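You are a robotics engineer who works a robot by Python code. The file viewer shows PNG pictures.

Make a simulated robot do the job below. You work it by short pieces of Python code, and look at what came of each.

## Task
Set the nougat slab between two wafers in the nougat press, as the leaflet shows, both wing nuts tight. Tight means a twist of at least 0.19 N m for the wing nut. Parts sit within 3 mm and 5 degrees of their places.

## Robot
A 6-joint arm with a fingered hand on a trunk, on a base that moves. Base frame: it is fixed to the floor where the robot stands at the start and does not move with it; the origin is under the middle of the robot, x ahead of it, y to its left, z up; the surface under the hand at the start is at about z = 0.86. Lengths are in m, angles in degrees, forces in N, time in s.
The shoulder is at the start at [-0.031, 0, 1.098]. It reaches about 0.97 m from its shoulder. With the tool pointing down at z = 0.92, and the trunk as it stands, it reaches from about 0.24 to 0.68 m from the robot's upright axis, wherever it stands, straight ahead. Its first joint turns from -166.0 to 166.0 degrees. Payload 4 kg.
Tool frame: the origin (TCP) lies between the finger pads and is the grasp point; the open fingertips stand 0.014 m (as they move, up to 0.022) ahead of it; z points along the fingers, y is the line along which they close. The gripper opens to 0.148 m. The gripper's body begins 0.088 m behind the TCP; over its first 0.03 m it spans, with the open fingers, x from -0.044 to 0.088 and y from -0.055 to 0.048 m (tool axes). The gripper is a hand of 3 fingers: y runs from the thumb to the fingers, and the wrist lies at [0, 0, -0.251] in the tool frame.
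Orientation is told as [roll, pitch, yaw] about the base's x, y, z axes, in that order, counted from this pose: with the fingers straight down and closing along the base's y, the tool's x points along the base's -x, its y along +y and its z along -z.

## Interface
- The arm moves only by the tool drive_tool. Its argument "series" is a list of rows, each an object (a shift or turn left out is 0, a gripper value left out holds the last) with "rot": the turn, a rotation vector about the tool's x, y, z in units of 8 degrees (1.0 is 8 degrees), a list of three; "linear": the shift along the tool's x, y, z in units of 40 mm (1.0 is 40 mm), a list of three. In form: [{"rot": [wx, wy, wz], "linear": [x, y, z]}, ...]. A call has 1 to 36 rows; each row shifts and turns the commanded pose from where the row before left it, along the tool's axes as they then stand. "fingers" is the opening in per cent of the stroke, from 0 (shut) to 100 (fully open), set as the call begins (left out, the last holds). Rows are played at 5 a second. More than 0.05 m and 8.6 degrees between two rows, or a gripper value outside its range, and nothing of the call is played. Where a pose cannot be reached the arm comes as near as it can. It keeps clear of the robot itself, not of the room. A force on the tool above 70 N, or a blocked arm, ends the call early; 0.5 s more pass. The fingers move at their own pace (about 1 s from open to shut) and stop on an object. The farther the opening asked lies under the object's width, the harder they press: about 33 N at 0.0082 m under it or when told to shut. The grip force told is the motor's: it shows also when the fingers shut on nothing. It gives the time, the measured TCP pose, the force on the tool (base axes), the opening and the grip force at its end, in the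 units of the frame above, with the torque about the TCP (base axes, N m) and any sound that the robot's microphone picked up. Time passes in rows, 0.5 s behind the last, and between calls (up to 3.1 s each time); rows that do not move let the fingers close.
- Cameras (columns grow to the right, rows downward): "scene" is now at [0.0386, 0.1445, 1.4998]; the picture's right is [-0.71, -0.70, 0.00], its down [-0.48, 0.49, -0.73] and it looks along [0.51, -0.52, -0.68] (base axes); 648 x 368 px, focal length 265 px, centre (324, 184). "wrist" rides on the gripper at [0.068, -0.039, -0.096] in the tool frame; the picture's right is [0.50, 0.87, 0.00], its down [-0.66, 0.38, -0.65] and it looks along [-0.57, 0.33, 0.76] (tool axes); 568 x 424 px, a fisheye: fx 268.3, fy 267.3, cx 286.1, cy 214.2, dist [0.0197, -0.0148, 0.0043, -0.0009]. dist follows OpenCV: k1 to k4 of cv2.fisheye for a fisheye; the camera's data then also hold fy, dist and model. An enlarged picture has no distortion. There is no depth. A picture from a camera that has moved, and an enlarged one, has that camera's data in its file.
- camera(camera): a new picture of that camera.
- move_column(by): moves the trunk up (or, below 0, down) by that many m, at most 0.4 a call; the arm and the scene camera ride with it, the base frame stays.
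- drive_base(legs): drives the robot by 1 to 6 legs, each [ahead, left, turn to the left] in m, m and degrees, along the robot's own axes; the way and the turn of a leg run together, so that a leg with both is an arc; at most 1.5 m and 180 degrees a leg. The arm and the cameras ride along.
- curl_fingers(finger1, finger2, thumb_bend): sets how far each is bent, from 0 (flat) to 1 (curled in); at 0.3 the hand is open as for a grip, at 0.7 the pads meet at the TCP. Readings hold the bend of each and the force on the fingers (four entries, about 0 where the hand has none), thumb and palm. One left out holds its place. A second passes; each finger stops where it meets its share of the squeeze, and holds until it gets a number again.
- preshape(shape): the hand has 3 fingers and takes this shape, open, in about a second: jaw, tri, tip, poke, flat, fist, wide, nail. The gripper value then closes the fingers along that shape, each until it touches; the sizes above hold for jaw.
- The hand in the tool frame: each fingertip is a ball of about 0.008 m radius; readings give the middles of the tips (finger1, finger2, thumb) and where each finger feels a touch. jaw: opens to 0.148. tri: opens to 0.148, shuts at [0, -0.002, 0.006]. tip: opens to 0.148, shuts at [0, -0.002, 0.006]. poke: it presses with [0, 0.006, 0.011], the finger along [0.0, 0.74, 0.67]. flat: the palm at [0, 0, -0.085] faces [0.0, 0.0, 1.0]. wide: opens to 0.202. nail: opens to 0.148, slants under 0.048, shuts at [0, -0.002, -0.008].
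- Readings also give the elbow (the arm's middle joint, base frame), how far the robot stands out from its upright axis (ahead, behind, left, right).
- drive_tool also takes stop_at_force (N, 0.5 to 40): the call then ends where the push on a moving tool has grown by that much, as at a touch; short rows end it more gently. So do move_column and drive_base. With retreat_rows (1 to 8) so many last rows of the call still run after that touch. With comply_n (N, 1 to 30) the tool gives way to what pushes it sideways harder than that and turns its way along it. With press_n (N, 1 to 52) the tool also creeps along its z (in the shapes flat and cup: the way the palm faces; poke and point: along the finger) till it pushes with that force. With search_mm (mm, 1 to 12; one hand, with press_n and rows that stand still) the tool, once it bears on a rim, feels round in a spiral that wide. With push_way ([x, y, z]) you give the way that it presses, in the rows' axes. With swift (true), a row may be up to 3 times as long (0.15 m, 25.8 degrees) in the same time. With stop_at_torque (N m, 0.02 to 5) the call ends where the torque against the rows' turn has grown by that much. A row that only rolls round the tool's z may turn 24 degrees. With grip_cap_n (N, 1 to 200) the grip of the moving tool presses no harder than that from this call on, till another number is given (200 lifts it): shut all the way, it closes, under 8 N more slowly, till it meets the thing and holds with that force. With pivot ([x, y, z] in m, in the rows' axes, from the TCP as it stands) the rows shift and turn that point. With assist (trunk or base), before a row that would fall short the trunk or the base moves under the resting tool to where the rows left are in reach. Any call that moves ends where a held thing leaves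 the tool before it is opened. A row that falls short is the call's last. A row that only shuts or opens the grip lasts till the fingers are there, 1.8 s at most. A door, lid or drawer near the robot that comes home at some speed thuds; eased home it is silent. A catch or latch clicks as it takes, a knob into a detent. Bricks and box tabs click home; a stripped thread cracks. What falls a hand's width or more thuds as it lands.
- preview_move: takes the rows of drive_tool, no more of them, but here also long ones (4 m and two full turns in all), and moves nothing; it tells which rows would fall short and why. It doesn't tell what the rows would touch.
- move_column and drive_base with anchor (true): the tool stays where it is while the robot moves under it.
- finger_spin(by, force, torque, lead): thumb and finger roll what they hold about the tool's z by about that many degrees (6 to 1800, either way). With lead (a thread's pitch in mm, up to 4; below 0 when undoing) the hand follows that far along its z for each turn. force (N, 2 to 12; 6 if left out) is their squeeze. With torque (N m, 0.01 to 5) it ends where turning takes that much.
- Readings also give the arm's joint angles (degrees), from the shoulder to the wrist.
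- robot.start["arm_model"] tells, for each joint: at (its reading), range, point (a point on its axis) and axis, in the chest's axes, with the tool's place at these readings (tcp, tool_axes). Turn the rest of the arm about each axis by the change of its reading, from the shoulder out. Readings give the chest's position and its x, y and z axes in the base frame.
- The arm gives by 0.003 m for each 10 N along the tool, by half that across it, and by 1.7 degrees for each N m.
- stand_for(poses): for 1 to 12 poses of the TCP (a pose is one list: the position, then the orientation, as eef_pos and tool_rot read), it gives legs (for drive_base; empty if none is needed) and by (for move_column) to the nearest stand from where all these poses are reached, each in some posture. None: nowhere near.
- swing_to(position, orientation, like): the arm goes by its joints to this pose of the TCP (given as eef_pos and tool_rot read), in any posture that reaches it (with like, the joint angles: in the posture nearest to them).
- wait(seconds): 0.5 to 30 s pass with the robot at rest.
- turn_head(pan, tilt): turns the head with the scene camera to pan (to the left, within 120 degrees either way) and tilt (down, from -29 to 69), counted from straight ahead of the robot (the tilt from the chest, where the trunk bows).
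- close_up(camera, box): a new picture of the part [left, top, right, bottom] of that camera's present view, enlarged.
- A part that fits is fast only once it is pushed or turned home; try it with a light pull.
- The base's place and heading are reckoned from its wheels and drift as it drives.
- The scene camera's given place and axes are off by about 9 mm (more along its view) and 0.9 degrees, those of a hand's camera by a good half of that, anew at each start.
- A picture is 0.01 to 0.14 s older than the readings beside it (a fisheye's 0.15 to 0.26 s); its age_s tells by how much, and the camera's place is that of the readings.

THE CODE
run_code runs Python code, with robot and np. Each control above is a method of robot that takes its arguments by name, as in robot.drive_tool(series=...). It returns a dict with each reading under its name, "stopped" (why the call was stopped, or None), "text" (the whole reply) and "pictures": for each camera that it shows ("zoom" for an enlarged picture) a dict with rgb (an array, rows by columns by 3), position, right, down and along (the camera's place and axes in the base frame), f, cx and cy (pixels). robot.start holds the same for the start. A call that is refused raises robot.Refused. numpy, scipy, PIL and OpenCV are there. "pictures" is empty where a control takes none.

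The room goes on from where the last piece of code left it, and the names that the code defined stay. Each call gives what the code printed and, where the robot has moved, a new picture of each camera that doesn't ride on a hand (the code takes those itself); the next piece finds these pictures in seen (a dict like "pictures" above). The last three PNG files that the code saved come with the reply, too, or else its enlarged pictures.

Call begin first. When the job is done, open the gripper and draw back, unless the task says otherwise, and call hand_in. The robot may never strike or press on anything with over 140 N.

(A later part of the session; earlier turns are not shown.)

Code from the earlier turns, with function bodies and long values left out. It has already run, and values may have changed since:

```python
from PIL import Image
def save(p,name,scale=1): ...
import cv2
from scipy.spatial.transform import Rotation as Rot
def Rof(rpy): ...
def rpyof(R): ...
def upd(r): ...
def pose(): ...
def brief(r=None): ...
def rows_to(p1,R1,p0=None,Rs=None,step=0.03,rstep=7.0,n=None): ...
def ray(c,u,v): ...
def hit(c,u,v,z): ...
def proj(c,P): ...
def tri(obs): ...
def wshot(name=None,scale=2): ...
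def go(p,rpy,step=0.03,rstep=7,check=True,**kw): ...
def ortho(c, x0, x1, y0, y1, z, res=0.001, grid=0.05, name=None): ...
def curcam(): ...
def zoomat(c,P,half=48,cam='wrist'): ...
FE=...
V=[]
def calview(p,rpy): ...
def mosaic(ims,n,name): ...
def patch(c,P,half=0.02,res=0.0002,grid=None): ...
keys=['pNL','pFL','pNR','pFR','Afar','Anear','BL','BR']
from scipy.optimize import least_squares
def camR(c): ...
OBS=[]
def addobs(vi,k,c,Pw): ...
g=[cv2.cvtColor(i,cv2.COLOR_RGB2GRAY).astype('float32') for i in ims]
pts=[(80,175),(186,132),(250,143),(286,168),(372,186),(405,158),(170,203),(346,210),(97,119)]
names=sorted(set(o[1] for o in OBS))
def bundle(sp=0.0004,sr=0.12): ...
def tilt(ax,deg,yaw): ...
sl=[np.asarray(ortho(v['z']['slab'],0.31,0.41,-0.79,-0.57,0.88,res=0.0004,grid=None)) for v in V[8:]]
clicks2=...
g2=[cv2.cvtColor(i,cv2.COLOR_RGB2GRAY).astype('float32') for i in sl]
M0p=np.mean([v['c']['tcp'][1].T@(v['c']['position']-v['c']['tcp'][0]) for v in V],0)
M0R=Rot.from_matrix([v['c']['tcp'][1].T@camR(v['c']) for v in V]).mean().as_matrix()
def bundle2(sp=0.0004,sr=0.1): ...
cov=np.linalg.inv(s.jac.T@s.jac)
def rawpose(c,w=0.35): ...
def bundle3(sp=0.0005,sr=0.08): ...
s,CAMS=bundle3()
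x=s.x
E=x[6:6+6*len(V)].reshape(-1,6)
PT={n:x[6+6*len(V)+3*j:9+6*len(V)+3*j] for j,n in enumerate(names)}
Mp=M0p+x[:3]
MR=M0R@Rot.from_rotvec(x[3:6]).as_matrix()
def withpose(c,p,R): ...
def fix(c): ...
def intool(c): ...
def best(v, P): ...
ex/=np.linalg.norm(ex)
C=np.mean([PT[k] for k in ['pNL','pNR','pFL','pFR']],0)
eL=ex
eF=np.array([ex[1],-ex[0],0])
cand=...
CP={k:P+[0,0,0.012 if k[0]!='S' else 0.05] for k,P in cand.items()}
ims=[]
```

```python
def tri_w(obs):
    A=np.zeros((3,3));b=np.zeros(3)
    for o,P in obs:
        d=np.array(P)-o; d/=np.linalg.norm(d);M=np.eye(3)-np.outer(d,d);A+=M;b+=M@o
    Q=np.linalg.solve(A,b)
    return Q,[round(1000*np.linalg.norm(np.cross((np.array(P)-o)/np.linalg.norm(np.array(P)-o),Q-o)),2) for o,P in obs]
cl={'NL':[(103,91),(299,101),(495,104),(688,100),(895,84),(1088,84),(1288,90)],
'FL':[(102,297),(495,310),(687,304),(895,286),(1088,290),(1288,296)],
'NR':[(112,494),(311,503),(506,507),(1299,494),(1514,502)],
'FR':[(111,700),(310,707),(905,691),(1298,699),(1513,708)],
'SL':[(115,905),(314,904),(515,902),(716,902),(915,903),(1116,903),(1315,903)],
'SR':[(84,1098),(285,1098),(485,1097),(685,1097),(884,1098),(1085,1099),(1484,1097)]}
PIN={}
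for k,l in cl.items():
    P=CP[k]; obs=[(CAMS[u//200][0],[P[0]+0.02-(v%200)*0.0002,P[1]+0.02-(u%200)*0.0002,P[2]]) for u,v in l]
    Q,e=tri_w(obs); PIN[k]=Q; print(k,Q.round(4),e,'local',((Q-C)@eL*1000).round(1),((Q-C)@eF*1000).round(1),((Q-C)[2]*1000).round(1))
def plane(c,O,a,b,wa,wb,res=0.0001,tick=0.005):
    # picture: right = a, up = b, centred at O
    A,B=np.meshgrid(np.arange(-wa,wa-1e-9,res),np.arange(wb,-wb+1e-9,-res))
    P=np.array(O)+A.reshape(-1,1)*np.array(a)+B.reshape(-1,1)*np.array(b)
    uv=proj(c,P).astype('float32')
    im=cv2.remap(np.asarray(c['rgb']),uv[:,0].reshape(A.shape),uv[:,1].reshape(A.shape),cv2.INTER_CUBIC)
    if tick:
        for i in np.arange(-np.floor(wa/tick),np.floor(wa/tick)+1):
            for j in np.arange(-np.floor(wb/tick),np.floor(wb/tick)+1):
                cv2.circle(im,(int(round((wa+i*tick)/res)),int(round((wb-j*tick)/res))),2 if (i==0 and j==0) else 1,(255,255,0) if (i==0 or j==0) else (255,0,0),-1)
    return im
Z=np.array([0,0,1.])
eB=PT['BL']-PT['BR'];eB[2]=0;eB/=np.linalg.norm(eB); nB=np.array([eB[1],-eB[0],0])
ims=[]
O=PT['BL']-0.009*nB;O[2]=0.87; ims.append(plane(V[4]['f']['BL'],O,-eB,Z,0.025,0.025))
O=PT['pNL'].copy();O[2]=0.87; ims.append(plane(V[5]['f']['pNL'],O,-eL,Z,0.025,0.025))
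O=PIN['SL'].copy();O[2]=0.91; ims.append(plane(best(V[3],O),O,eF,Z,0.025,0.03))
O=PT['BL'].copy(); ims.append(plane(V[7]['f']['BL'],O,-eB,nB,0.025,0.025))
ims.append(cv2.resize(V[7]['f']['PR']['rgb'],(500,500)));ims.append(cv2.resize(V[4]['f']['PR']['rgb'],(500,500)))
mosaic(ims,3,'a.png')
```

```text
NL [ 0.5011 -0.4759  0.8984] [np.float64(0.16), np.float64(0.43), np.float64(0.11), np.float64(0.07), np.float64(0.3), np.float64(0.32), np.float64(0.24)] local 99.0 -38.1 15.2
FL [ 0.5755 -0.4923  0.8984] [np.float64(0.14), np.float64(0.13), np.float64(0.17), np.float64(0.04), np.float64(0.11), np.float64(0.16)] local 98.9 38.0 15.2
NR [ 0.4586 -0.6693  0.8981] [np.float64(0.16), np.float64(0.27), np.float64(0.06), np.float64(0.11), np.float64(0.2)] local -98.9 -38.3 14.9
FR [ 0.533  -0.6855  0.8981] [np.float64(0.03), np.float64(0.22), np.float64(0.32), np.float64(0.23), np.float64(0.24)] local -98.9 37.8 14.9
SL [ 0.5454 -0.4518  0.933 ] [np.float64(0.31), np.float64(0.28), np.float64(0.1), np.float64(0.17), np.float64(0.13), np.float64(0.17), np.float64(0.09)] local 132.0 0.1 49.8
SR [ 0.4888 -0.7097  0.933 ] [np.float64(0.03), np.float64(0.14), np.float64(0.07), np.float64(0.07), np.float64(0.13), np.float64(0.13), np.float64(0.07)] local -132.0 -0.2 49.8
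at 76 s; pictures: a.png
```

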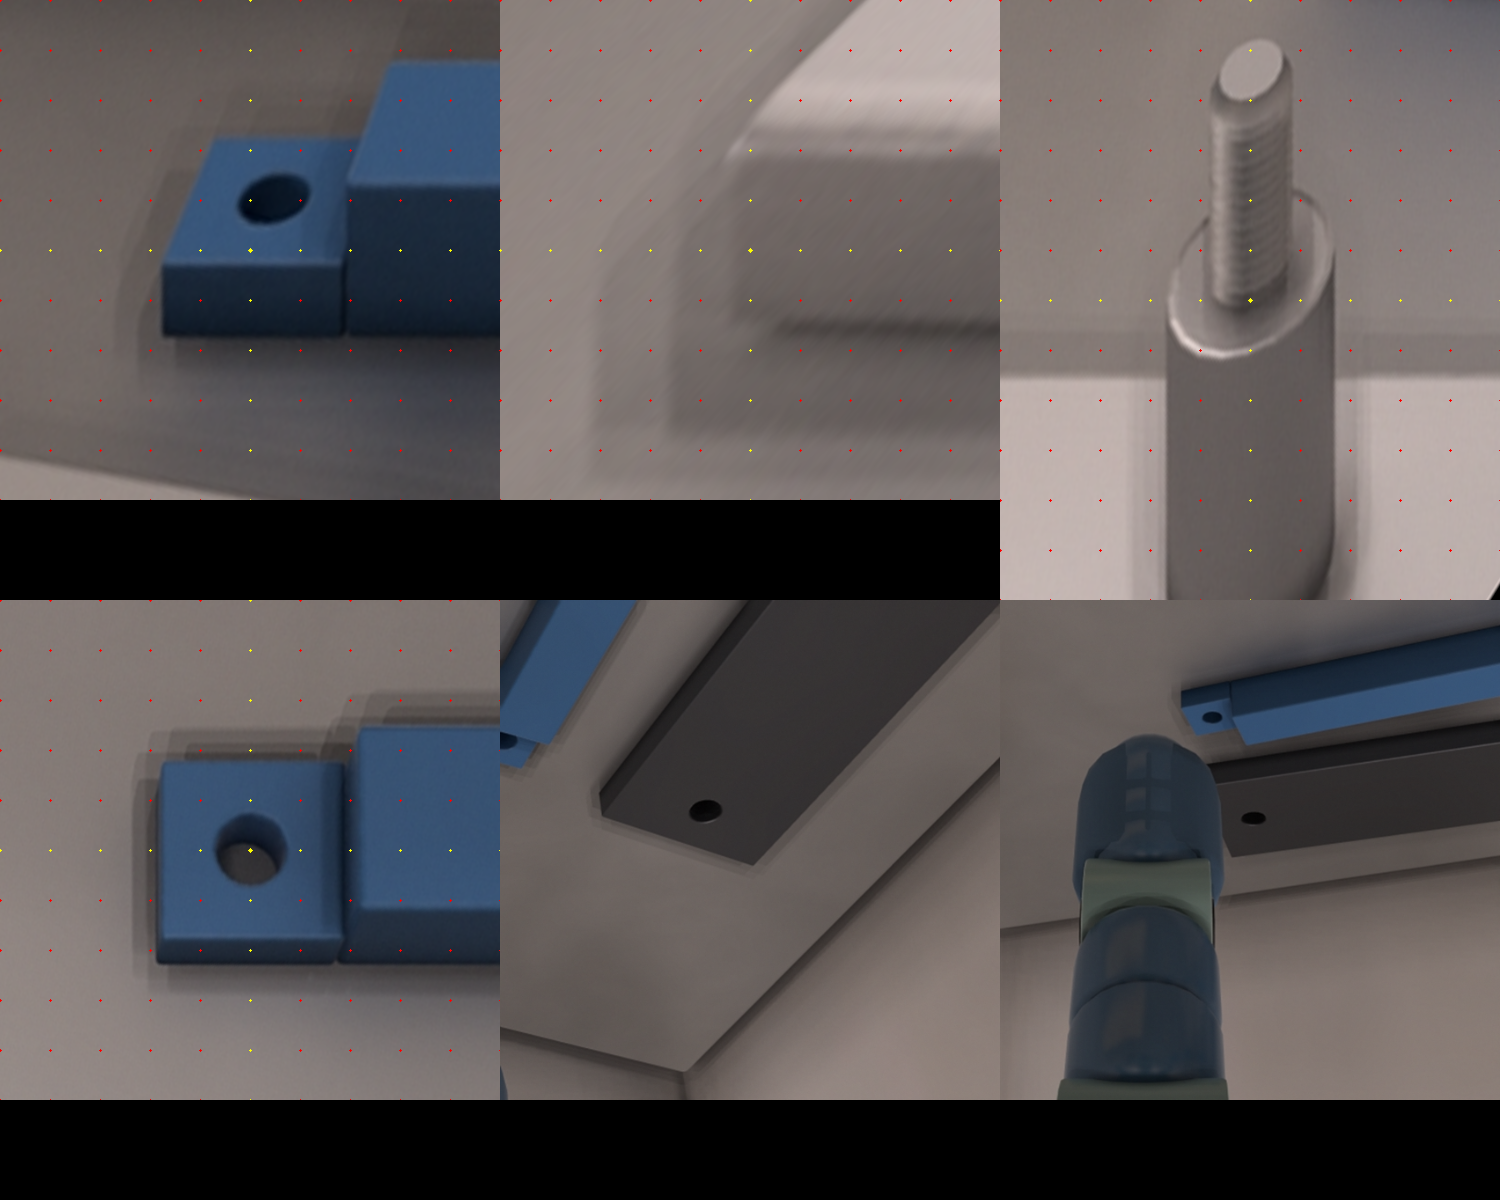

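```python
Z0=[{'rot':[0,0,0],'linear':[0,0,0]}]
ims=[]
FT={}
for sh in ['jaw','tip','nail']:
    r=upd(robot.preshape(shape=sh))
    for f in [70,50,35,25,15,5]:
        r=upd(robot.drive_tool(series=Z0*3,fingers=f)); print(sh,f,r['width'],r['bend'],r['fingertips'],r['eef_pos']); FT[sh,f]=r['fingertips']
        if f in (50,15): ims.append(curcam()['rgb'])
r=upd(robot.preshape(shape='jaw'))
mosaic(ims,2,'a.png')
```

```text
jaw 70 0.1004 [0.42, 0.42, 0.44] [[0.0521, 0.0296, 0.0061], [-0.0526, 0.0302, 0.0056], [0.0005, -0.0584, 0.0059]] [0.4488, -0.5212, 1.0794]
jaw 50 0.0739 [0.5, 0.5, 0.5] [[0.0381, 0.0215, 0.0065], [-0.0385, 0.0217, 0.0061], [0.0002, -0.0448, 0.0055]] [0.4487, -0.5212, 1.0794]
jaw 35 0.0509 [0.57, 0.57, 0.56] [[0.0277, 0.0155, 0.0055], [-0.0274, 0.0158, 0.0061], [-0.0003, -0.0341, 0.0063]] [0.4487, -0.5212, 1.0794]
jaw 25 0.0368 [0.6, 0.61, 0.6] [[0.0234, 0.0126, 0.0055], [-0.0219, 0.0134, 0.0062], [0.0, -0.0257, 0.0054]] [0.4487, -0.5212, 1.0794]
jaw 15 0.0222 [0.65, 0.65, 0.64] [[0.0154, 0.0091, 0.0048], [-0.0147, 0.0092, 0.006], [-0.0004, -0.0192, 0.0055]] [0.4488, -0.5212, 1.0794]
jaw 5 0.0077 [0.69, 0.69, 0.68] [[0.0087, 0.0055, 0.0054], [-0.0087, 0.0048, 0.006], [-0.0001, -0.0108, 0.0063]] [0.4487, -0.5212, 1.0794]
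tip 70 0.1012 [0.42, 0.42, 0.43] [[0.0519, 0.0303, 0.0062], [-0.0508, 0.0309, 0.0063], [0.0005, -0.0597, 0.0063]] [0.4488, -0.5212, 1.0794]
tip 50 0.0731 [0.5, 0.5, 0.5] [[0.0388, 0.0216, 0.0055], [-0.0386, 0.022, 0.0059], [0.0002, -0.0447, 0.0065]] [0.4487, -0.5212, 1.0794]
tip 35 0.0513 [0.56, 0.56, 0.56] [[0.0284, 0.0168, 0.0059], [-0.03, 0.0172, 0.0065], [-0.0002, -0.0345, 0.0061]] [0.4488, -0.5212, 1.0794]
tip 25 0.0374 [0.6, 0.6, 0.6] [[0.023, 0.0138, 0.0067], [-0.0216, 0.0131, 0.0057], [-0.0006, -0.0261, 0.0056]] [0.4487, -0.5212, 1.0794]
tip 15 0.021 [0.64, 0.64, 0.64] [[0.0156, 0.01, 0.0055], [-0.0167, 0.0088, 0.0057], [0.0004, -0.0196, 0.0061]] [0.4488, -0.5212, 1.0794]
tip 5 0.0068 [0.69, 0.69, 0.68] [[0.0089, 0.0047, 0.0053], [-0.0093, 0.005, 0.0066], [0.0004, -0.0108, 0.0047]] [0.4487, -0.5212, 1.0794]
nail 70 0.1008 [0.42, 0.42, 0.43] [[0.0508, 0.0297, 0.006], [-0.051, 0.0301, 0.0063], [0.0, -0.0604, 0.0056]] [0.4488, -0.5212, 1.0794]
nail 50 0.0721 [0.5, 0.5, 0.5] [[0.0382, 0.0221, 0.0065], [-0.0379, 0.0216, 0.0059], [0.0002, -0.0458, 0.006]] [0.4488, -0.5212, 1.0794]
nail 35 0.0499 [0.6, 0.6, 0.43] [[0.028, 0.0157, -0.0069], [-0.0275, 0.0164, -0.0071], [0.0002, -0.0329, -0.0057]] [0.4488, -0.5212, 1.0794]
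nail 25 0.038 [0.64, 0.64, 0.54] [[0.0229, 0.0131, -0.0083], [-0.023, 0.0133, -0.0082], [0.0, -0.0257, -0.0079]] [0.4487, -0.5212, 1.0794]
nail 15 0.0215 [0.7, 0.7, 0.57] [[0.0152, 0.0088, -0.0092], [-0.0162, 0.0098, -0.0081], [-0.0006, -0.0185, -0.0078]] [0.4488, -0.5212, 1.0794]
nail 5 0.0066 [0.73, 0.73, 0.61] [[0.0097, 0.0051, -0.008], [-0.0088, 0.0048, -0.0085], [-0.0005, -0.0111, -0.0076]] [0.4488, -0.5212, 1.0794]
at 107 s; pictures: scene, a.png
```

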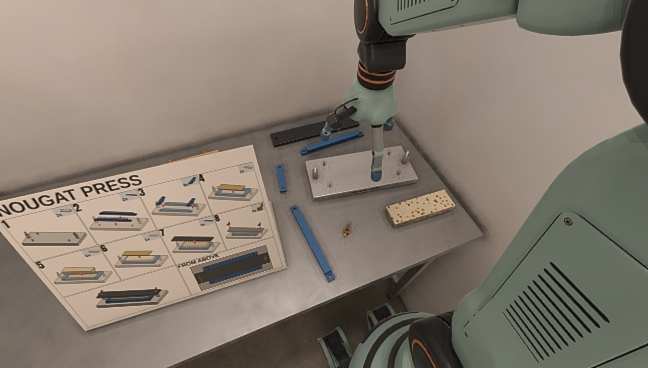

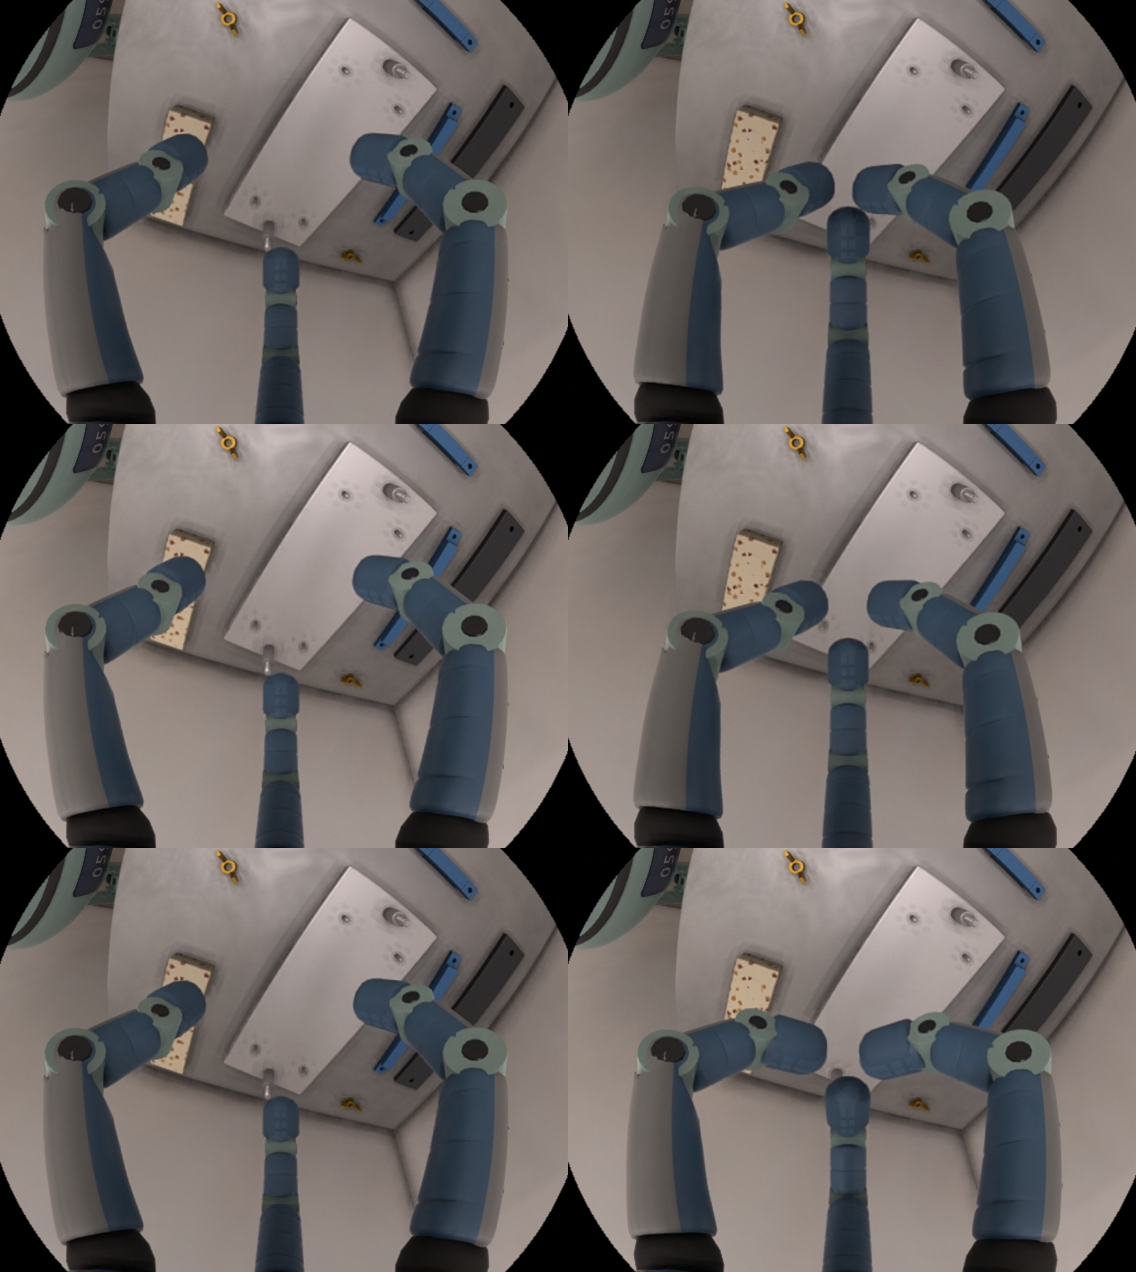

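```python
TZ=0.861
CMD=list(pose()); RES=[]
def sync():
    CMD[:]=pose(); RES.clear()
def mv(p=None,R=None,step=0.025,rstep=6,n=None,still=0,quiet=False,**kw):
    p=CMD[0] if p is None else np.array(p,float)
    R=CMD[1] if R is None else (Rof(R) if np.shape(R)==(3,) else R)
    rows=rows_to(p,R,CMD[0],CMD[1],step=step,rstep=rstep,n=n)+Z0*still
    while rows:
        r=upd(robot.drive_tool(series=rows[:36],**kw)); rows=rows[36:]
        if r['stopped']: break
    pm,Rm=pose(); e=pm-p
    if r['stopped'] or np.linalg.norm(e)>0.006:
        sync(); print('RESYNC')
    else:
        CMD[:]=[p,R]; RES.append(np.r_[e,Rot.from_matrix(Rm@R.T).as_rotvec()])
    if not quiet:
        brief(r); print('   err',(e*1000).round(1),Rot.from_matrix(Rm@R.T).as_rotvec(degrees=True).round(2), extra(r))
    return r
STD=set(robot.start.keys())|{'joints allow a turn about the tool\'s z of'}
def extra(r): return {k:v for k,v in r.items() if k not in STD}
def up(dz,**kw): return mv(CMD[0]+[0,0,dz],**kw)
def ang(v): return np.degrees(np.arctan2(v[1],v[0]))
def Ryaw(y): return Rof([0,0,y])
def shot(Ps=(),half=48):
    c=curcam(); c['tcp']=pose(); f=fix(c); zs=[]
    for P in Ps:
        z=zoomat(f,P,half); zs.append(withpose(z,f['position'],camR(f)) if z else None)
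    return f,zs
cB=(PT['BL']+PT['BR'])/2; Rg=Ryaw(ang(eB)-180)
pg=cB+0.0057*Rg[:,1]+0.012*Rg[:,0]; pg[2]=TZ+0.0157
mv([pg[0],pg[1],1.0],Rg,fingers=40)
mv(pg+[0,0,0.035],still=2)
f,zs=shot([PT['BL'],cB],70)
save(f,'a.png',2)
ortho(f,0.58,0.78,-0.72,-0.42,0.877,res=0.0003,grid=0.02,name='b.png')
print(pg)
```

```text
t 110.0 pos [0.6669, -0.5509, 1.0] rot [-0.1, -0.3, -91.2] F [-0.3, -0.5, 0.4] T [0.0, -0.04, -0.03] w 0.059 ff 0.1 stop None
   err [ 1.1 -0.3  0. ] [-0.3   0.11 -0.11] {}
t 111.2 pos [0.6642, -0.5499, 0.9128] rot [0.1, -0.2, -91.1] F [0.2, -0.5, -0.4] T [-0.01, -0.02, 0.03] w 0.0592 ff 0.0 stop None
   err [-1.6  0.7  1.1] [-0.2 -0.1 -0. ] {'mean force': [0.43, -0.11, -0.9]}
[ 0.66578208 -0.55064814  0.8767    ]
at 111 s; pictures: scene, a.png, b.png
```

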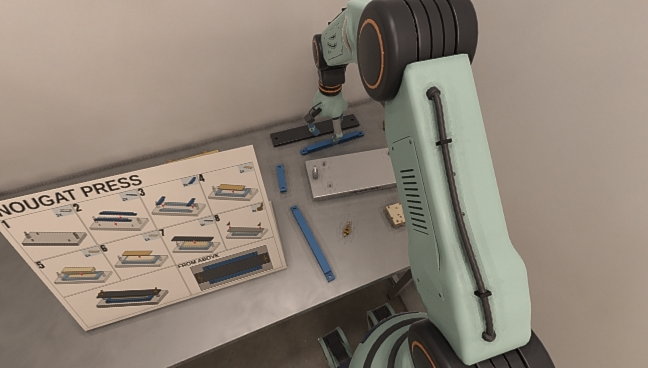

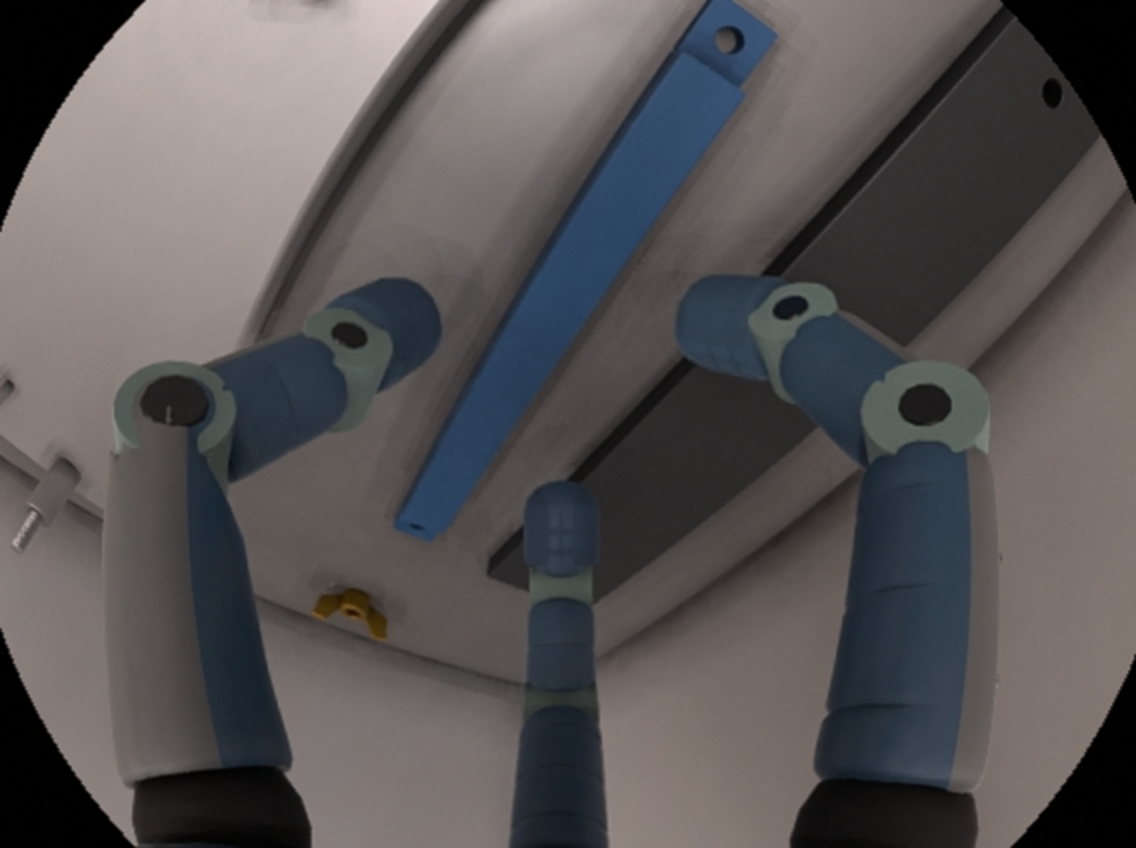

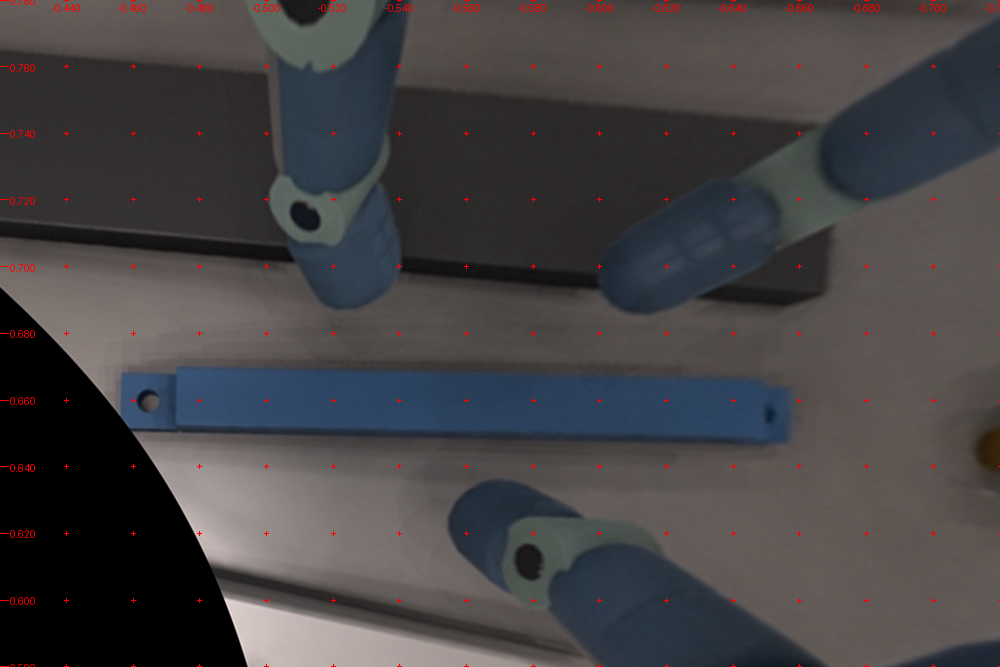

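```python
pg=cB+0.0057*Rg[:,1]+0.019*Rg[:,0]; pg[2]=TZ+0.0157
mv(pg+[0,0,0.02],fingers=33,still=2)
mv(pg+[0,0,0.005],step=0.005,stop_at_force=5)
r=mv(pg+[0,0,-0.006],step=0.001,stop_at_force=3)
print(r['text'])
```

```text
t 112.3 pos [0.6676, -0.5443, 0.8961] rot [0.1, -0.2, -91.1] F [-0.5, 0.8, -0.4] T [0.01, -0.04, -0.02] w 0.0486 ff 0.1 stop None
   err [ 1.7 -0.7 -0.6] [-0.2 -0.1 -0. ] {'mean force': [0.12, -0.09, -0.28]}
t 113.4 pos [0.6656, -0.5431, 0.882] rot [0.0, -0.2, -91.1] F [0.6, -1.2, -1.2] T [-0.01, 0.04, -0.04] w 0.0491 ff 0.2 stop None
   err [-0.3  0.5  0.3] [-0.2  0.  -0. ] {}
RESYNC
t 116.2 pos [0.6664, -0.5443, 0.8757] rot [0.1, -0.3, -91.1] F [0.5, 0.2, -0.4] T [0.0, 0.0, -0.04] w 0.0492 ff 0.1 stop stopped in row 11: the force on the tool changed by as much as was asked; the commanded pose now lies on the row's line, as far along as the tool got
   err [ 0.5 -0.7  5. ] [-0.3  -0.09 -0.  ] {'touch': [None, [-0.0263, 0.016, 0.0143], None], 'stopped in row 11': "the force on the tool changed by as much as was asked; the commanded pose now lies on the row's line, as far along as the tool got"}
time_s: 116.2
eef_pos: [0.6664, -0.5443, 0.8757]
tool_rot: [0.1, -0.3, -91.1]
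ft_force: [0.5, 0.2, -0.4]
torque: [0.0, 0.0, -0.04]
width: 0.0492
finger_force: 0.1
shape: jaw
bend: [0.57, 0.57, 0.57]
finger forces: [0.0, 0.5, 0.0, 0.0, 0.1, 0.0]
fingertips: [[0.0272, 0.0158, 0.0063], [-0.0281, 0.017, 0.0062], [0.0005, -0.0318, 0.0056]]
touch: [-, [-0.0263, 0.016, 0.0143], -]
joint angles: [8.3, 41.3, 0.0, 78.1, 1.3, 51.7, -8.1]
elbow: [0.3758, -0.4924, 1.3108]
joints allow a turn about the tool's z of: [180.0, -160.0]
trunk travel left (down, up): [-0.25, 0.067]
robot x, y, heading: [0.0966, -0.4536, -0.3]
stands out: [0.621, 0.293, 0.354, 0.26]
chest position: [0.0352, -0.4535, 1.1028]
chest axes: [[0.988, -0.0041, -0.1541], [0.0041, 1.0, 0.0], [0.1541, -0.0006, 0.9881]]
head pan, tilt: [-25.1, 55.0]
stopped in row 11: the force on the tool changed by as much as was asked; the commanded pose now lies on the row's line, as far along as the tool got
at 116 s; pictures: scene
```

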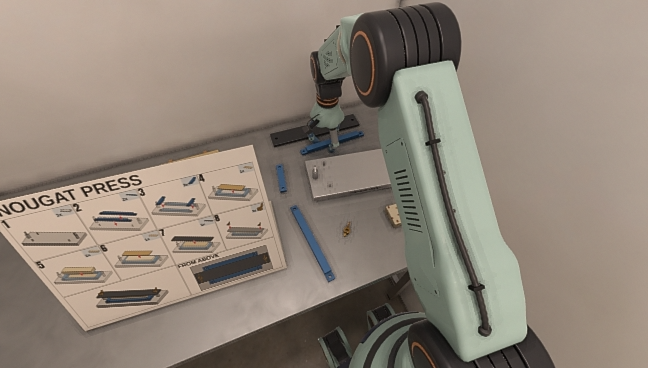

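```python
TZ=0.8612
mv([pg[0],pg[1],0.8772],Rg)
r=mv(still=6,fingers=0,grip_cap_n=20); print(r['fingertips'],r['finger forces'])
r=up(0.01,step=0.004,still=3); r=up(0.05,step=0.012,still=3); print(r['fingertips'],r['finger forces'])
f,zs=shot()
save(f,'a.png',2)
```

```text
t 116.7 pos [0.6665, -0.5442, 0.8764] rot [0.2, 0.2, -91.2] F [-0.6, 0.5, -0.5] T [0.04, 0.01, -0.02] w 0.0493 ff 0.1 stop None
   err [ 0.6 -0.6 -0.8] [ 0.2  -0.2  -0.11] {}
t 119.1 pos [0.6666, -0.5441, 0.8762] rot [0.2, 0.2, -91.2] F [-0.8, 0.7, -1.0] T [0.01, -0.02, 0.01] w 0.0205 ff 19.9 stop None
   err [ 0.7 -0.5 -1. ] [ 0.2  -0.2  -0.11] {'mean force': [0.04, -0.05, 0.18], 'touch': [[0.0041, 0.005, 0.0042], [-0.004, 0.0046, 0.0049], [0.0007, -0.0134, 0.0052]]}
[[0.0055, 0.009, 0.0024], [-0.0062, 0.0089, 0.0023], [0.0001, -0.0193, 0.0064]] [13.6, 14.7, 0.0, 0.1, 20.0, 0.1]
t 120.4 pos [0.6663, -0.5428, 0.8868] rot [0.2, 0.2, -91.2] F [-0.2, -0.8, 0.1] T [-0.02, -0.04, -0.01] w 0.0205 ff 19.6 stop None
   err [ 0.4  0.8 -0.4] [ 0.2  -0.2  -0.11] {'mean force': [-0.17, -0.04, -0.81], 'touch': [[0.004, 0.006, 0.0035], [-0.004, 0.0054, 0.0038], [0.0, -0.0136, 0.0057]]}
t 122.1 pos [0.6657, -0.5435, 0.9362] rot [0.1, 0.2, -91.2] F [-0.3, -0.4, -1.4] T [-0.01, -0.01, 0.02] w 0.0204 ff 19.8 stop None
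   err [-0.2  0.1 -1. ] [ 0.2  -0.1  -0.11] {'mean force': [0.12, 0.17, -0.77], 'touch': [[0.0038, 0.0039, 0.0038], [-0.0044, 0.0049, 0.0035], [0.0001, -0.0142, 0.0054]]}
[[0.0055, 0.009, 0.0024], [-0.0062, 0.0089, 0.0023], [0.0001, -0.0193, 0.0064]] [14.0, 14.7, 0.0, 0.0, 19.9, 0.1]
at 122 s; pictures: scene, a.png
```

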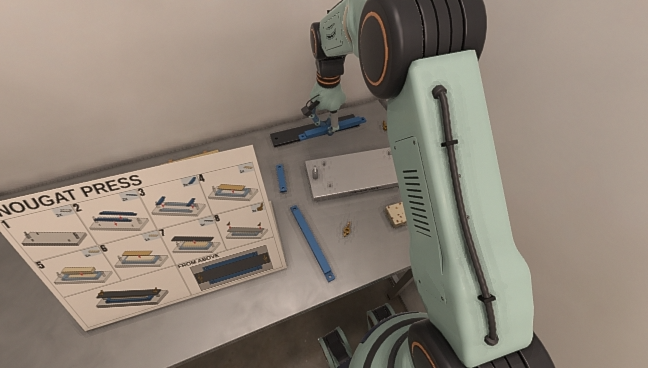

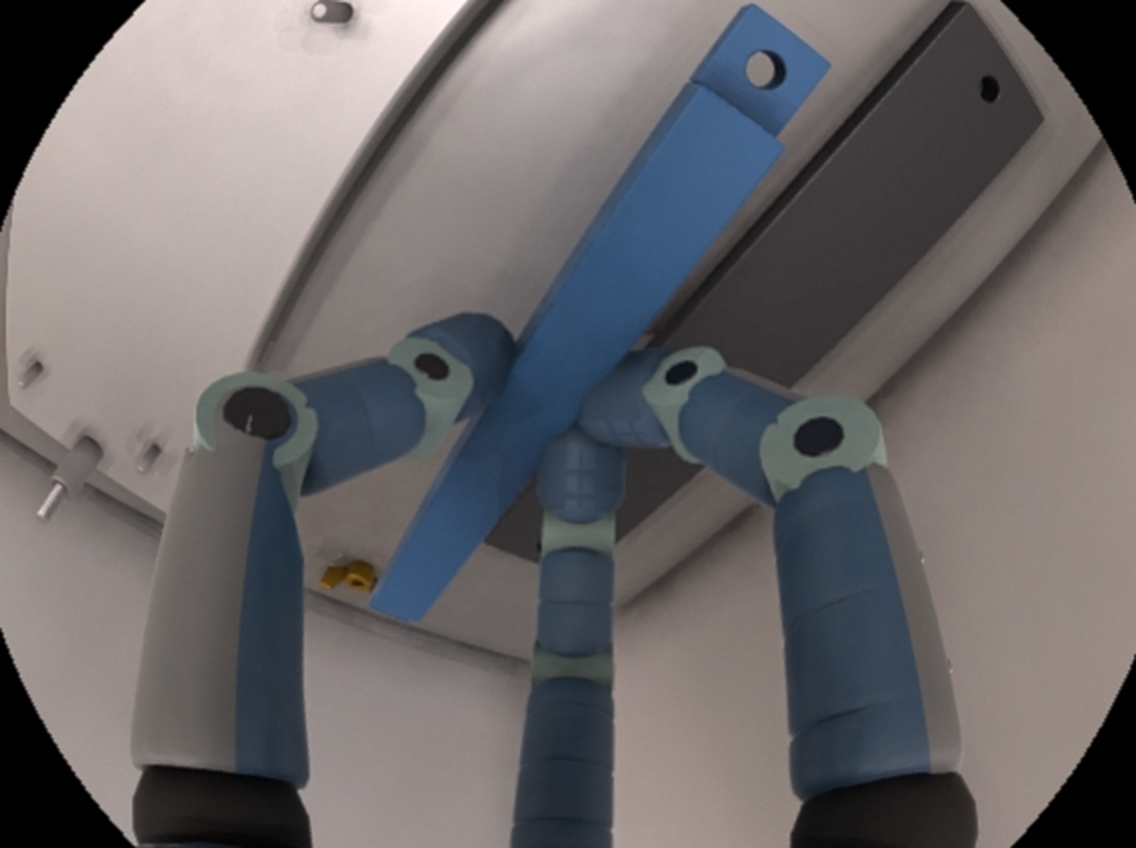

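```python
from scipy.ndimage import map_coordinates, gaussian_filter
def seg(a,b,ds=0.002,trim=0.0012):
    a=np.array(a,float);b=np.array(b,float);L=np.linalg.norm(b-a);t=(b-a)/L
    s=np.linspace(trim,L-trim,max(2,int(L/ds)))
    return np.c_[a+s[:,None]*t,np.tile(t,(len(s),1))]
def circ(c,rad,n=24,a0=0,a1=360):
    a=np.radians(np.linspace(a0,a1,n,endpoint=False)); 
    return np.c_[c[0]+rad*np.cos(a),c[1]+rad*np.sin(a),np.full(n,c[2]),-np.sin(a),np.cos(a),np.zeros(n)]
def rect(x0,x1,y0,y1,z,ds=0.002,sides='NSEW'):
    d={'S':seg([x0,y0,z],[x1,y0,z],ds),'N':seg([x0,y1,z],[x1,y1,z],ds),'E':seg([x1,y0,z],[x1,y1,z],ds/2),'W':seg([x0,y0,z],[x0,y1,z],ds/2)}
    return np.vstack([d[k] for k in sides])
def applyx(T,x): return (T[0]+x[:3],Rot.from_rotvec(x[3:]).as_matrix()@T[1])
def pnp(obs,T0,sig=(0.01,0.01,0.01,5,5,5)):
    sig=np.r_[sig[:3],np.radians(sig[3:])]
    def f(x):
        p,R=applyx(T0,x); return np.concatenate([proj(c,p+R@np.array(X))[0]-[u,v] for c,X,u,v in obs]+[x/sig])
    s=least_squares(f,np.zeros(6),x_scale=sig); print('pnp res',s.fun[:-6].round(1)); return applyx(T0,s.x)
def fit(cams,M,T0,search=(0.002,0.001,0.0005,0.0004),sig=(0.01,0.01,0.01,5,5,5),thr=1.2,verbose=True):
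    sig=np.r_[sig[:3],np.radians(sig[3:])]; x=np.zeros(6); cams=[c for c in cams if c]
    G=[gaussian_filter(np.asarray(c['rgb']).astype('float32'),(1,1,0)) for c in cams]
    for sr in search:
        p,R=applyx(T0,x); P=p+M[:,:3]@R.T; Tn=M[:,3:]@R.T; D=[]
        for c,g in zip(cams,G):
            front=((P-c['position'])@c['along'])>0.01
            uv=proj(c,P); t=proj(c,P+1e-4*Tn)-uv; t/=np.linalg.norm(t,axis=1)[:,None]+1e-12; n=np.c_[-t[:,1],t[:,0]]
            ray_=P-c['position']; side=np.cross(ray_,Tn); side/=np.linalg.norm(side,axis=1)[:,None]
            sc=np.abs(((proj(c,P+1e-4*side)-uv)*n).sum(1))/1e-4
            H,Wd=g.shape[:2]; idx=[];tg=[]
            for i in np.where(front&(uv[:,0]>8)&(uv[:,0]<Wd-8)&(uv[:,1]>8)&(uv[:,1]<H-8))[0]:
                m=max(2.0,sr*sc[i]); s=np.arange(-m-0.5,m+0.51,0.5)
                q=uv[i]+s[:,None,None]*n[i]+np.array([-2,0,2])[None,:,None]*t[i]
                pr=np.stack([map_coordinates(g[:,:,k],[q[...,1]-0.5,q[...,0]-0.5],order=1,mode='nearest').mean(1) for k in range(3)],1)
                gr=np.linalg.norm(pr[2:]-pr[:-2],axis=1); j=np.argmax(gr)
                if 0<j<len(gr)-1 and gr[j]>thr:
                    dj=(gr[j-1]-gr[j+1])/(2*(gr[j-1]-2*gr[j]+gr[j+1])-1e-9); idx.append(i); tg.append(uv[i]+(s[j+1]+0.5*dj)*n[i])
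            if idx: idx=np.array(idx); D.append((c,idx,np.array(tg),n[idx],sc[idx]))
        def f(x):
            p,R=applyx(T0,x); out=[]
            for c,idx,tg,n,sc in D: out.append(((proj(c,p+M[idx,:3]@R.T)-tg)*n).sum(1)/np.maximum(sc*0.00015,0.3))
            return np.concatenate(out)
        for it in range(4):
            w=1/np.sqrt(1+(f(x)/max(1,sr/0.0005))**2)
            x=least_squares(lambda x:np.r_[f(x)*w,x/sig],x,x_scale=sig).x
    r=f(x)
    if verbose: print('fit n',len(r),'of',len(M),'median res',np.median(abs(r)).round(2),'inl',(abs(r)<2).mean().round(2),'dx mm',(x[:3]*1000).round(2),'deg',np.degrees(x[3:]).round(2))
    return applyx(T0,x)
def overlay(c,M,T,scale=1,col=(255,0,0),im=None):
    if im is None: im=cv2.resize(np.asarray(c['rgb']),None,fx=scale,fy=scale,interpolation=cv2.INTER_CUBIC)
    P=T[0]+M[:,:3]@T[1].T; ok=((P-c['position'])@c['along'])>0.01
    for u,v in proj(c,P[ok])*scale:
        if -10<u<5000 and -10<v<5000: cv2.circle(im,(int(round((u-0.5)*8)),int(round((v-0.5)*8))),9,col,-1,cv2.LINE_AA,3)
    return im
def show(T,n=''): print(n,(T[0]*1000).round(2),Rot.from_matrix(T[1]).as_euler('xyz',degrees=True).round(2))
def mul(A,B): return (A[0]+A[1]@B[0],A[1]@B[1])
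def inv(A): return (-A[1].T@A[0],A[1].T)
# object frames: origin at the middle of the underside, z up, x along the length (left), y = z cross x (toward the robot)
FL=np.diag([1.,-1,-1])   # object axes in tool axes when held upright
MBAR=np.vstack([rect(-0.09,0.09,-0.0088,0.0088,0.0158),rect(0.091,0.1078,-0.0088,0.0088,0.0075,0.001,'NSE'),circ([0.099,0,0.0075],0.0037)])
def tshot(Ps,half=60):
    # pictures in the tool frame
    c=curcam(); c['tcp']=pose(); t=intool(c); zs=[]
    for P in Ps:
        z=zoomat(t,P,half); zs.append(intool(z) if z else None)
    return t,zs,fix(c)
TB0=(np.array([-0.019,-0.005,0.016]),FL)
t,zs,f=tshot([[0.075,-0.005,0.004],[0.035,-0.005,0],[-0.08,-0.005,0]])
TB=pnp([(t,[0.09,0.009,0.016],697/2,83/2),(t,[0.09,-0.009,0.016],785/2,146/2),(t,[-0.09,0.009,0.016],371/2,607/2),(t,[-0.09,-0.009,0.016],419/2,622/2),(t,[0.108,-0.009,0.0075],831/2,65/2),(t,[0.099,0,0.0075],766/2,69/2)],TB0)
show((TB[0],TB[1]@FL))
TB=fit(zs,MBAR,TB,search=(0.001,0.0006,0.0004)); show((TB[0],TB[1]@FL))
mosaic([overlay(z,MBAR,TB) for z in zs],3,'a.png')
```

```text
pnp res [ 0.5 -0.4  1.2  0.6  0.3 -0.9 -0.4  0.7 -0.1 -0.5 -1.7  0.4]
 [-19.35  -4.86  15.02] [-3.56  1.51 -0.16]
fit n 283 of 305 median res 0.33 inl 0.93 dx mm [0.52 0.73 0.25] deg [-1.1  -0.48  0.25]
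 [-18.83  -4.12  15.27] [-4.66  1.02  0.07]
at 122 s; pictures: a.png
```

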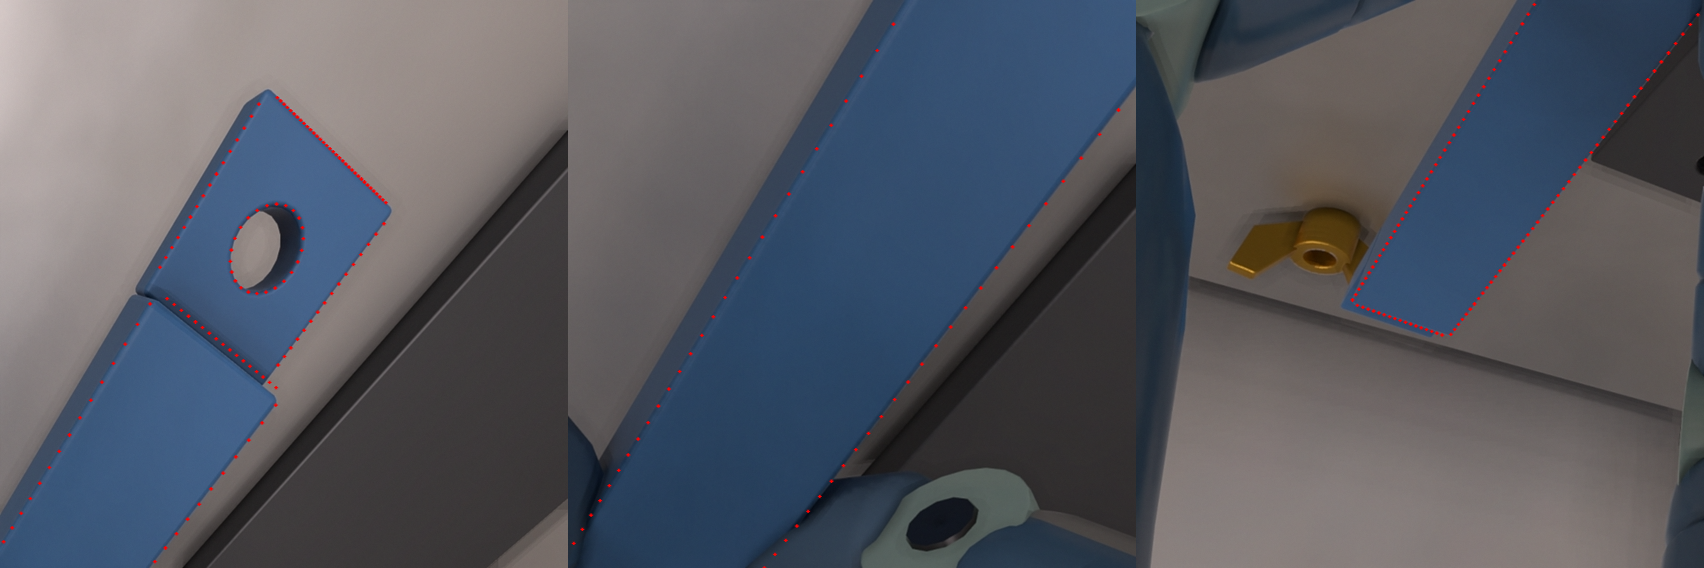

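```python
MBAR=np.vstack([rect(-0.0888,0.0888,-0.0088,0.0088,0.0158),rect(0.091,0.1078,-0.0088,0.0088,0.0075,0.001,'NSE'),circ([0.099,0,0.0075],0.0037),circ([0.099,0,0],0.0037,10,-130,-40),seg([-0.07,0.0088,0.0002],[0.108,0.0088,0.0002])])
TB=fit(zs,MBAR,TB,search=(0.001,0.0006,0.0004,0.0003)); show((TB[0],TB[1]@FL))
mosaic([overlay(z,MBAR,TB) for z in zs],3,'a.png')
```

```text
fit n 351 of 400 median res 0.32 inl 1.0 dx mm [-0.01 -0.33 -0.34] deg [ 0.87 -0.16  0.04]
 [-18.84  -4.46  14.93] [-3.78  0.87  0.12]
at 122 s; pictures: a.png
```

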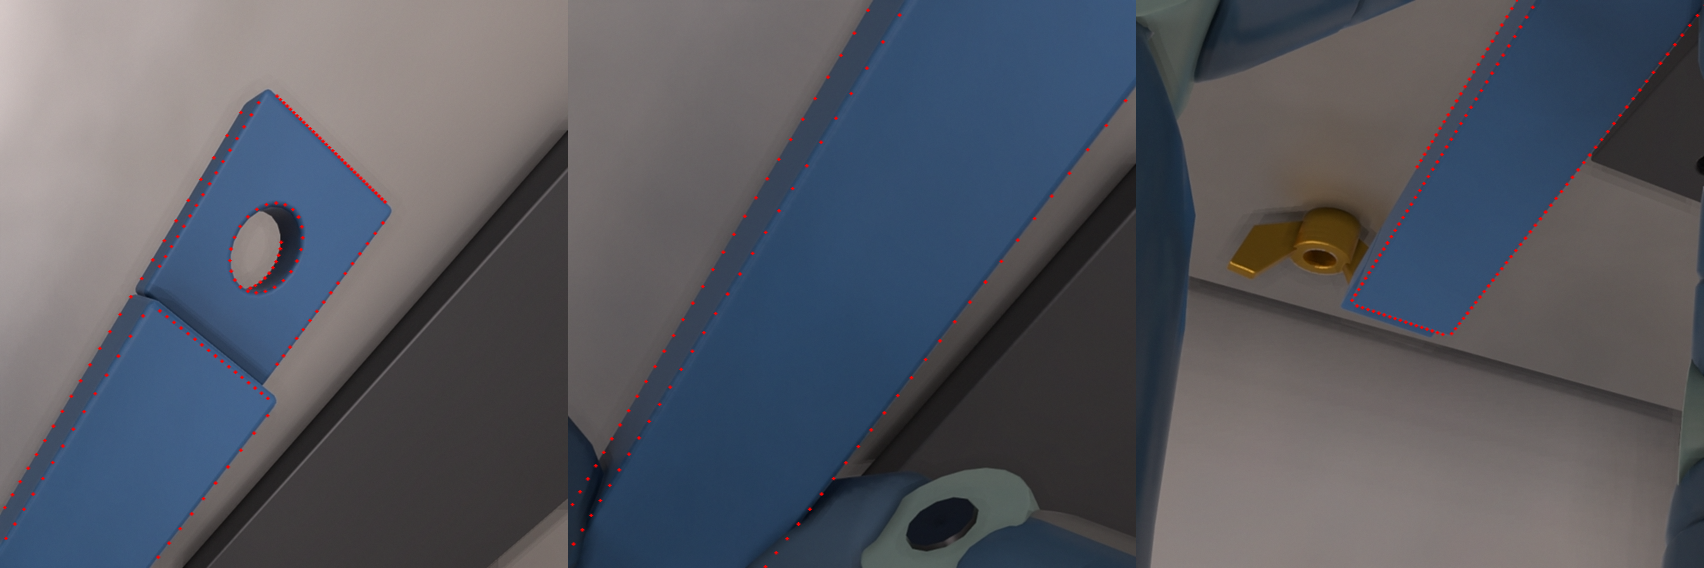

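```python
C=np.mean([PIN[k] for k in ['NL','FL','NR','FR']],0); C[2]=0.8832
ex=PIN['NL']-PIN['NR']+PIN['FL']-PIN['FR']+PIN['SL']-PIN['SR']; ex[2]=0; ex/=np.linalg.norm(ex)
TP=(C.copy(),np.stack([ex,np.cross(Z,ex),Z],1)); show(TP)
I3=np.eye(3)
def cylsil(cpos,xy,rad,z0,z1,ds=0.001):
    d=np.array(xy)-cpos[:2]; L=np.linalg.norm(d); d/=L; n=np.array([-d[1],d[0]])
    if L<rad*2.5: return np.zeros((0,6))
    s=rad/L; out=[]
    for sg in (1,-1):
        q=np.array(xy)+rad*(sg*n*np.sqrt(1-s*s)-d*s); out.append(seg([*q,z0],[*q,z1],ds,0.0003))
    return np.vstack(out)
PINS={'NL':(0.099,0.038),'FL':(0.099,-0.038),'NR':(-0.099,0.038),'FR':(-0.099,-0.038)}
STUDS={'SL':(0.132,0),'SR':(-0.132,0)}
def mpress(c,T,pins=PINS,studs=STUDS,zpin=0.001,edges=True):
    cp=T[1].T@(c['position']-T[0]); out=[]
    for k in pins:
        xy=PINS[k]; out+= [circ([*xy,0.015],0.00175,12),cylsil(cp,xy,0.003,zpin,0.012)]
    for k in studs:
        xy=STUDS[k]; out+= [circ([*xy,0.0498],0.003,16),cylsil(cp,xy,0.008,0.004,0.027,0.002),cylsil(cp,xy,0.004,0.034,0.047,0.002)]
    if edges: out.append(rect(-0.1495,0.1495,-0.0645,0.0645,-0.0005,0.004,'NSW'))
    return np.vstack(out)
def pw(xyz,T=None):
    T=T or TP; return T[0]+T[1]@np.array(xyz,float)
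def target(loc,Tin,Rl=I3,T=None):
    # tool pose that brings the held object (pose Tin in the tool) to loc in the press frame
    return mul(mul(T or TP,(np.array(loc,float),Rl)),inv(Tin))
up(0.035)
p,R=target([0,-0.038,0.07],TB); mv(p,R)
p,R=target([0,-0.038,0.022],TB); mv(p,R,step=0.01,still=3)
def look(pts,half=55):
    c=curcam(); c['tcp']=pose(); t=intool(c); Tw=rawpose(c); zs=[]
    for P in pts:
        z=zoomat(t,P,half); zs.append(intool(z) if z else None)
    return t,[z for z in zs if z],Tw
def ptool(xyz): return pw(xyz,mul(inv(pose()),TP))
t,zs,Tw=look([[0.075,-0.005,0.004],[0.035,-0.005,0],[-0.08,-0.005,0],ptool([0.099,0.038,0.01]),ptool([-0.115,0.02,0.02]),ptool([-0.12,-0.05,0.0])])
TPt=mul(inv(Tw),TP)
M=mpress(t,TPt)
mosaic([overlay(z,M,TPt,col=(0,255,0),im=overlay(z,MBAR,TB)) for z in zs],3,'a.png')
Image.fromarray(overlay(t,M,TPt,2,col=(0,255,0))).save('b.png')
```

```text
[ 517.04 -580.74  883.2 ] [ 0.   0.  77.6]
t 122.9 pos [0.6662, -0.5436, 0.9735] rot [0.2, 0.2, -91.2] F [-0.2, 0.0, -0.5] T [0.04, 0.02, 0.0] w 0.0204 ff 20.0 stop None
   err [0.3 0.  1.3] [ 0.2  -0.2  -0.11] {'touch': [[0.004, 0.0061, 0.0039], [-0.0033, 0.0052, 0.0041], [-0.0001, -0.0141, 0.0049]]}
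t 124.4 pos [0.5642, -0.5709, 0.9649] rot [-3.7, -0.5, -102.2] F [0.4, 0.4, -1.2] T [0.05, 0.01, 0.02] w 0.0204 ff 19.8 stop None
   err [ 0.7  0.5 -2.6] [ 0.33 -0.16  0.02] {'touch': [[0.0035, 0.0056, 0.0038], [-0.003, 0.0058, 0.0039], [0.0, -0.0138, 0.0048]]}
t 126.0 pos [0.5606, -0.5703, 0.9183] rot [-3.7, -0.6, -102.2] F [0.5, -0.2, -1.2] T [0.03, -0.01, 0.02] w 0.0204 ff 20.0 stop None
   err [-2.9  1.1 -1.2] [ 0.23 -0.14  0.02] {'mean force': [-0.42, 0.06, -0.59], 'touch': [[0.004, 0.0065, 0.0042], [-0.0022, 0.0062, 0.0038], [0.0007, -0.0139, 0.005]]}
at 126 s; pictures: scene, a.png, b.png
```

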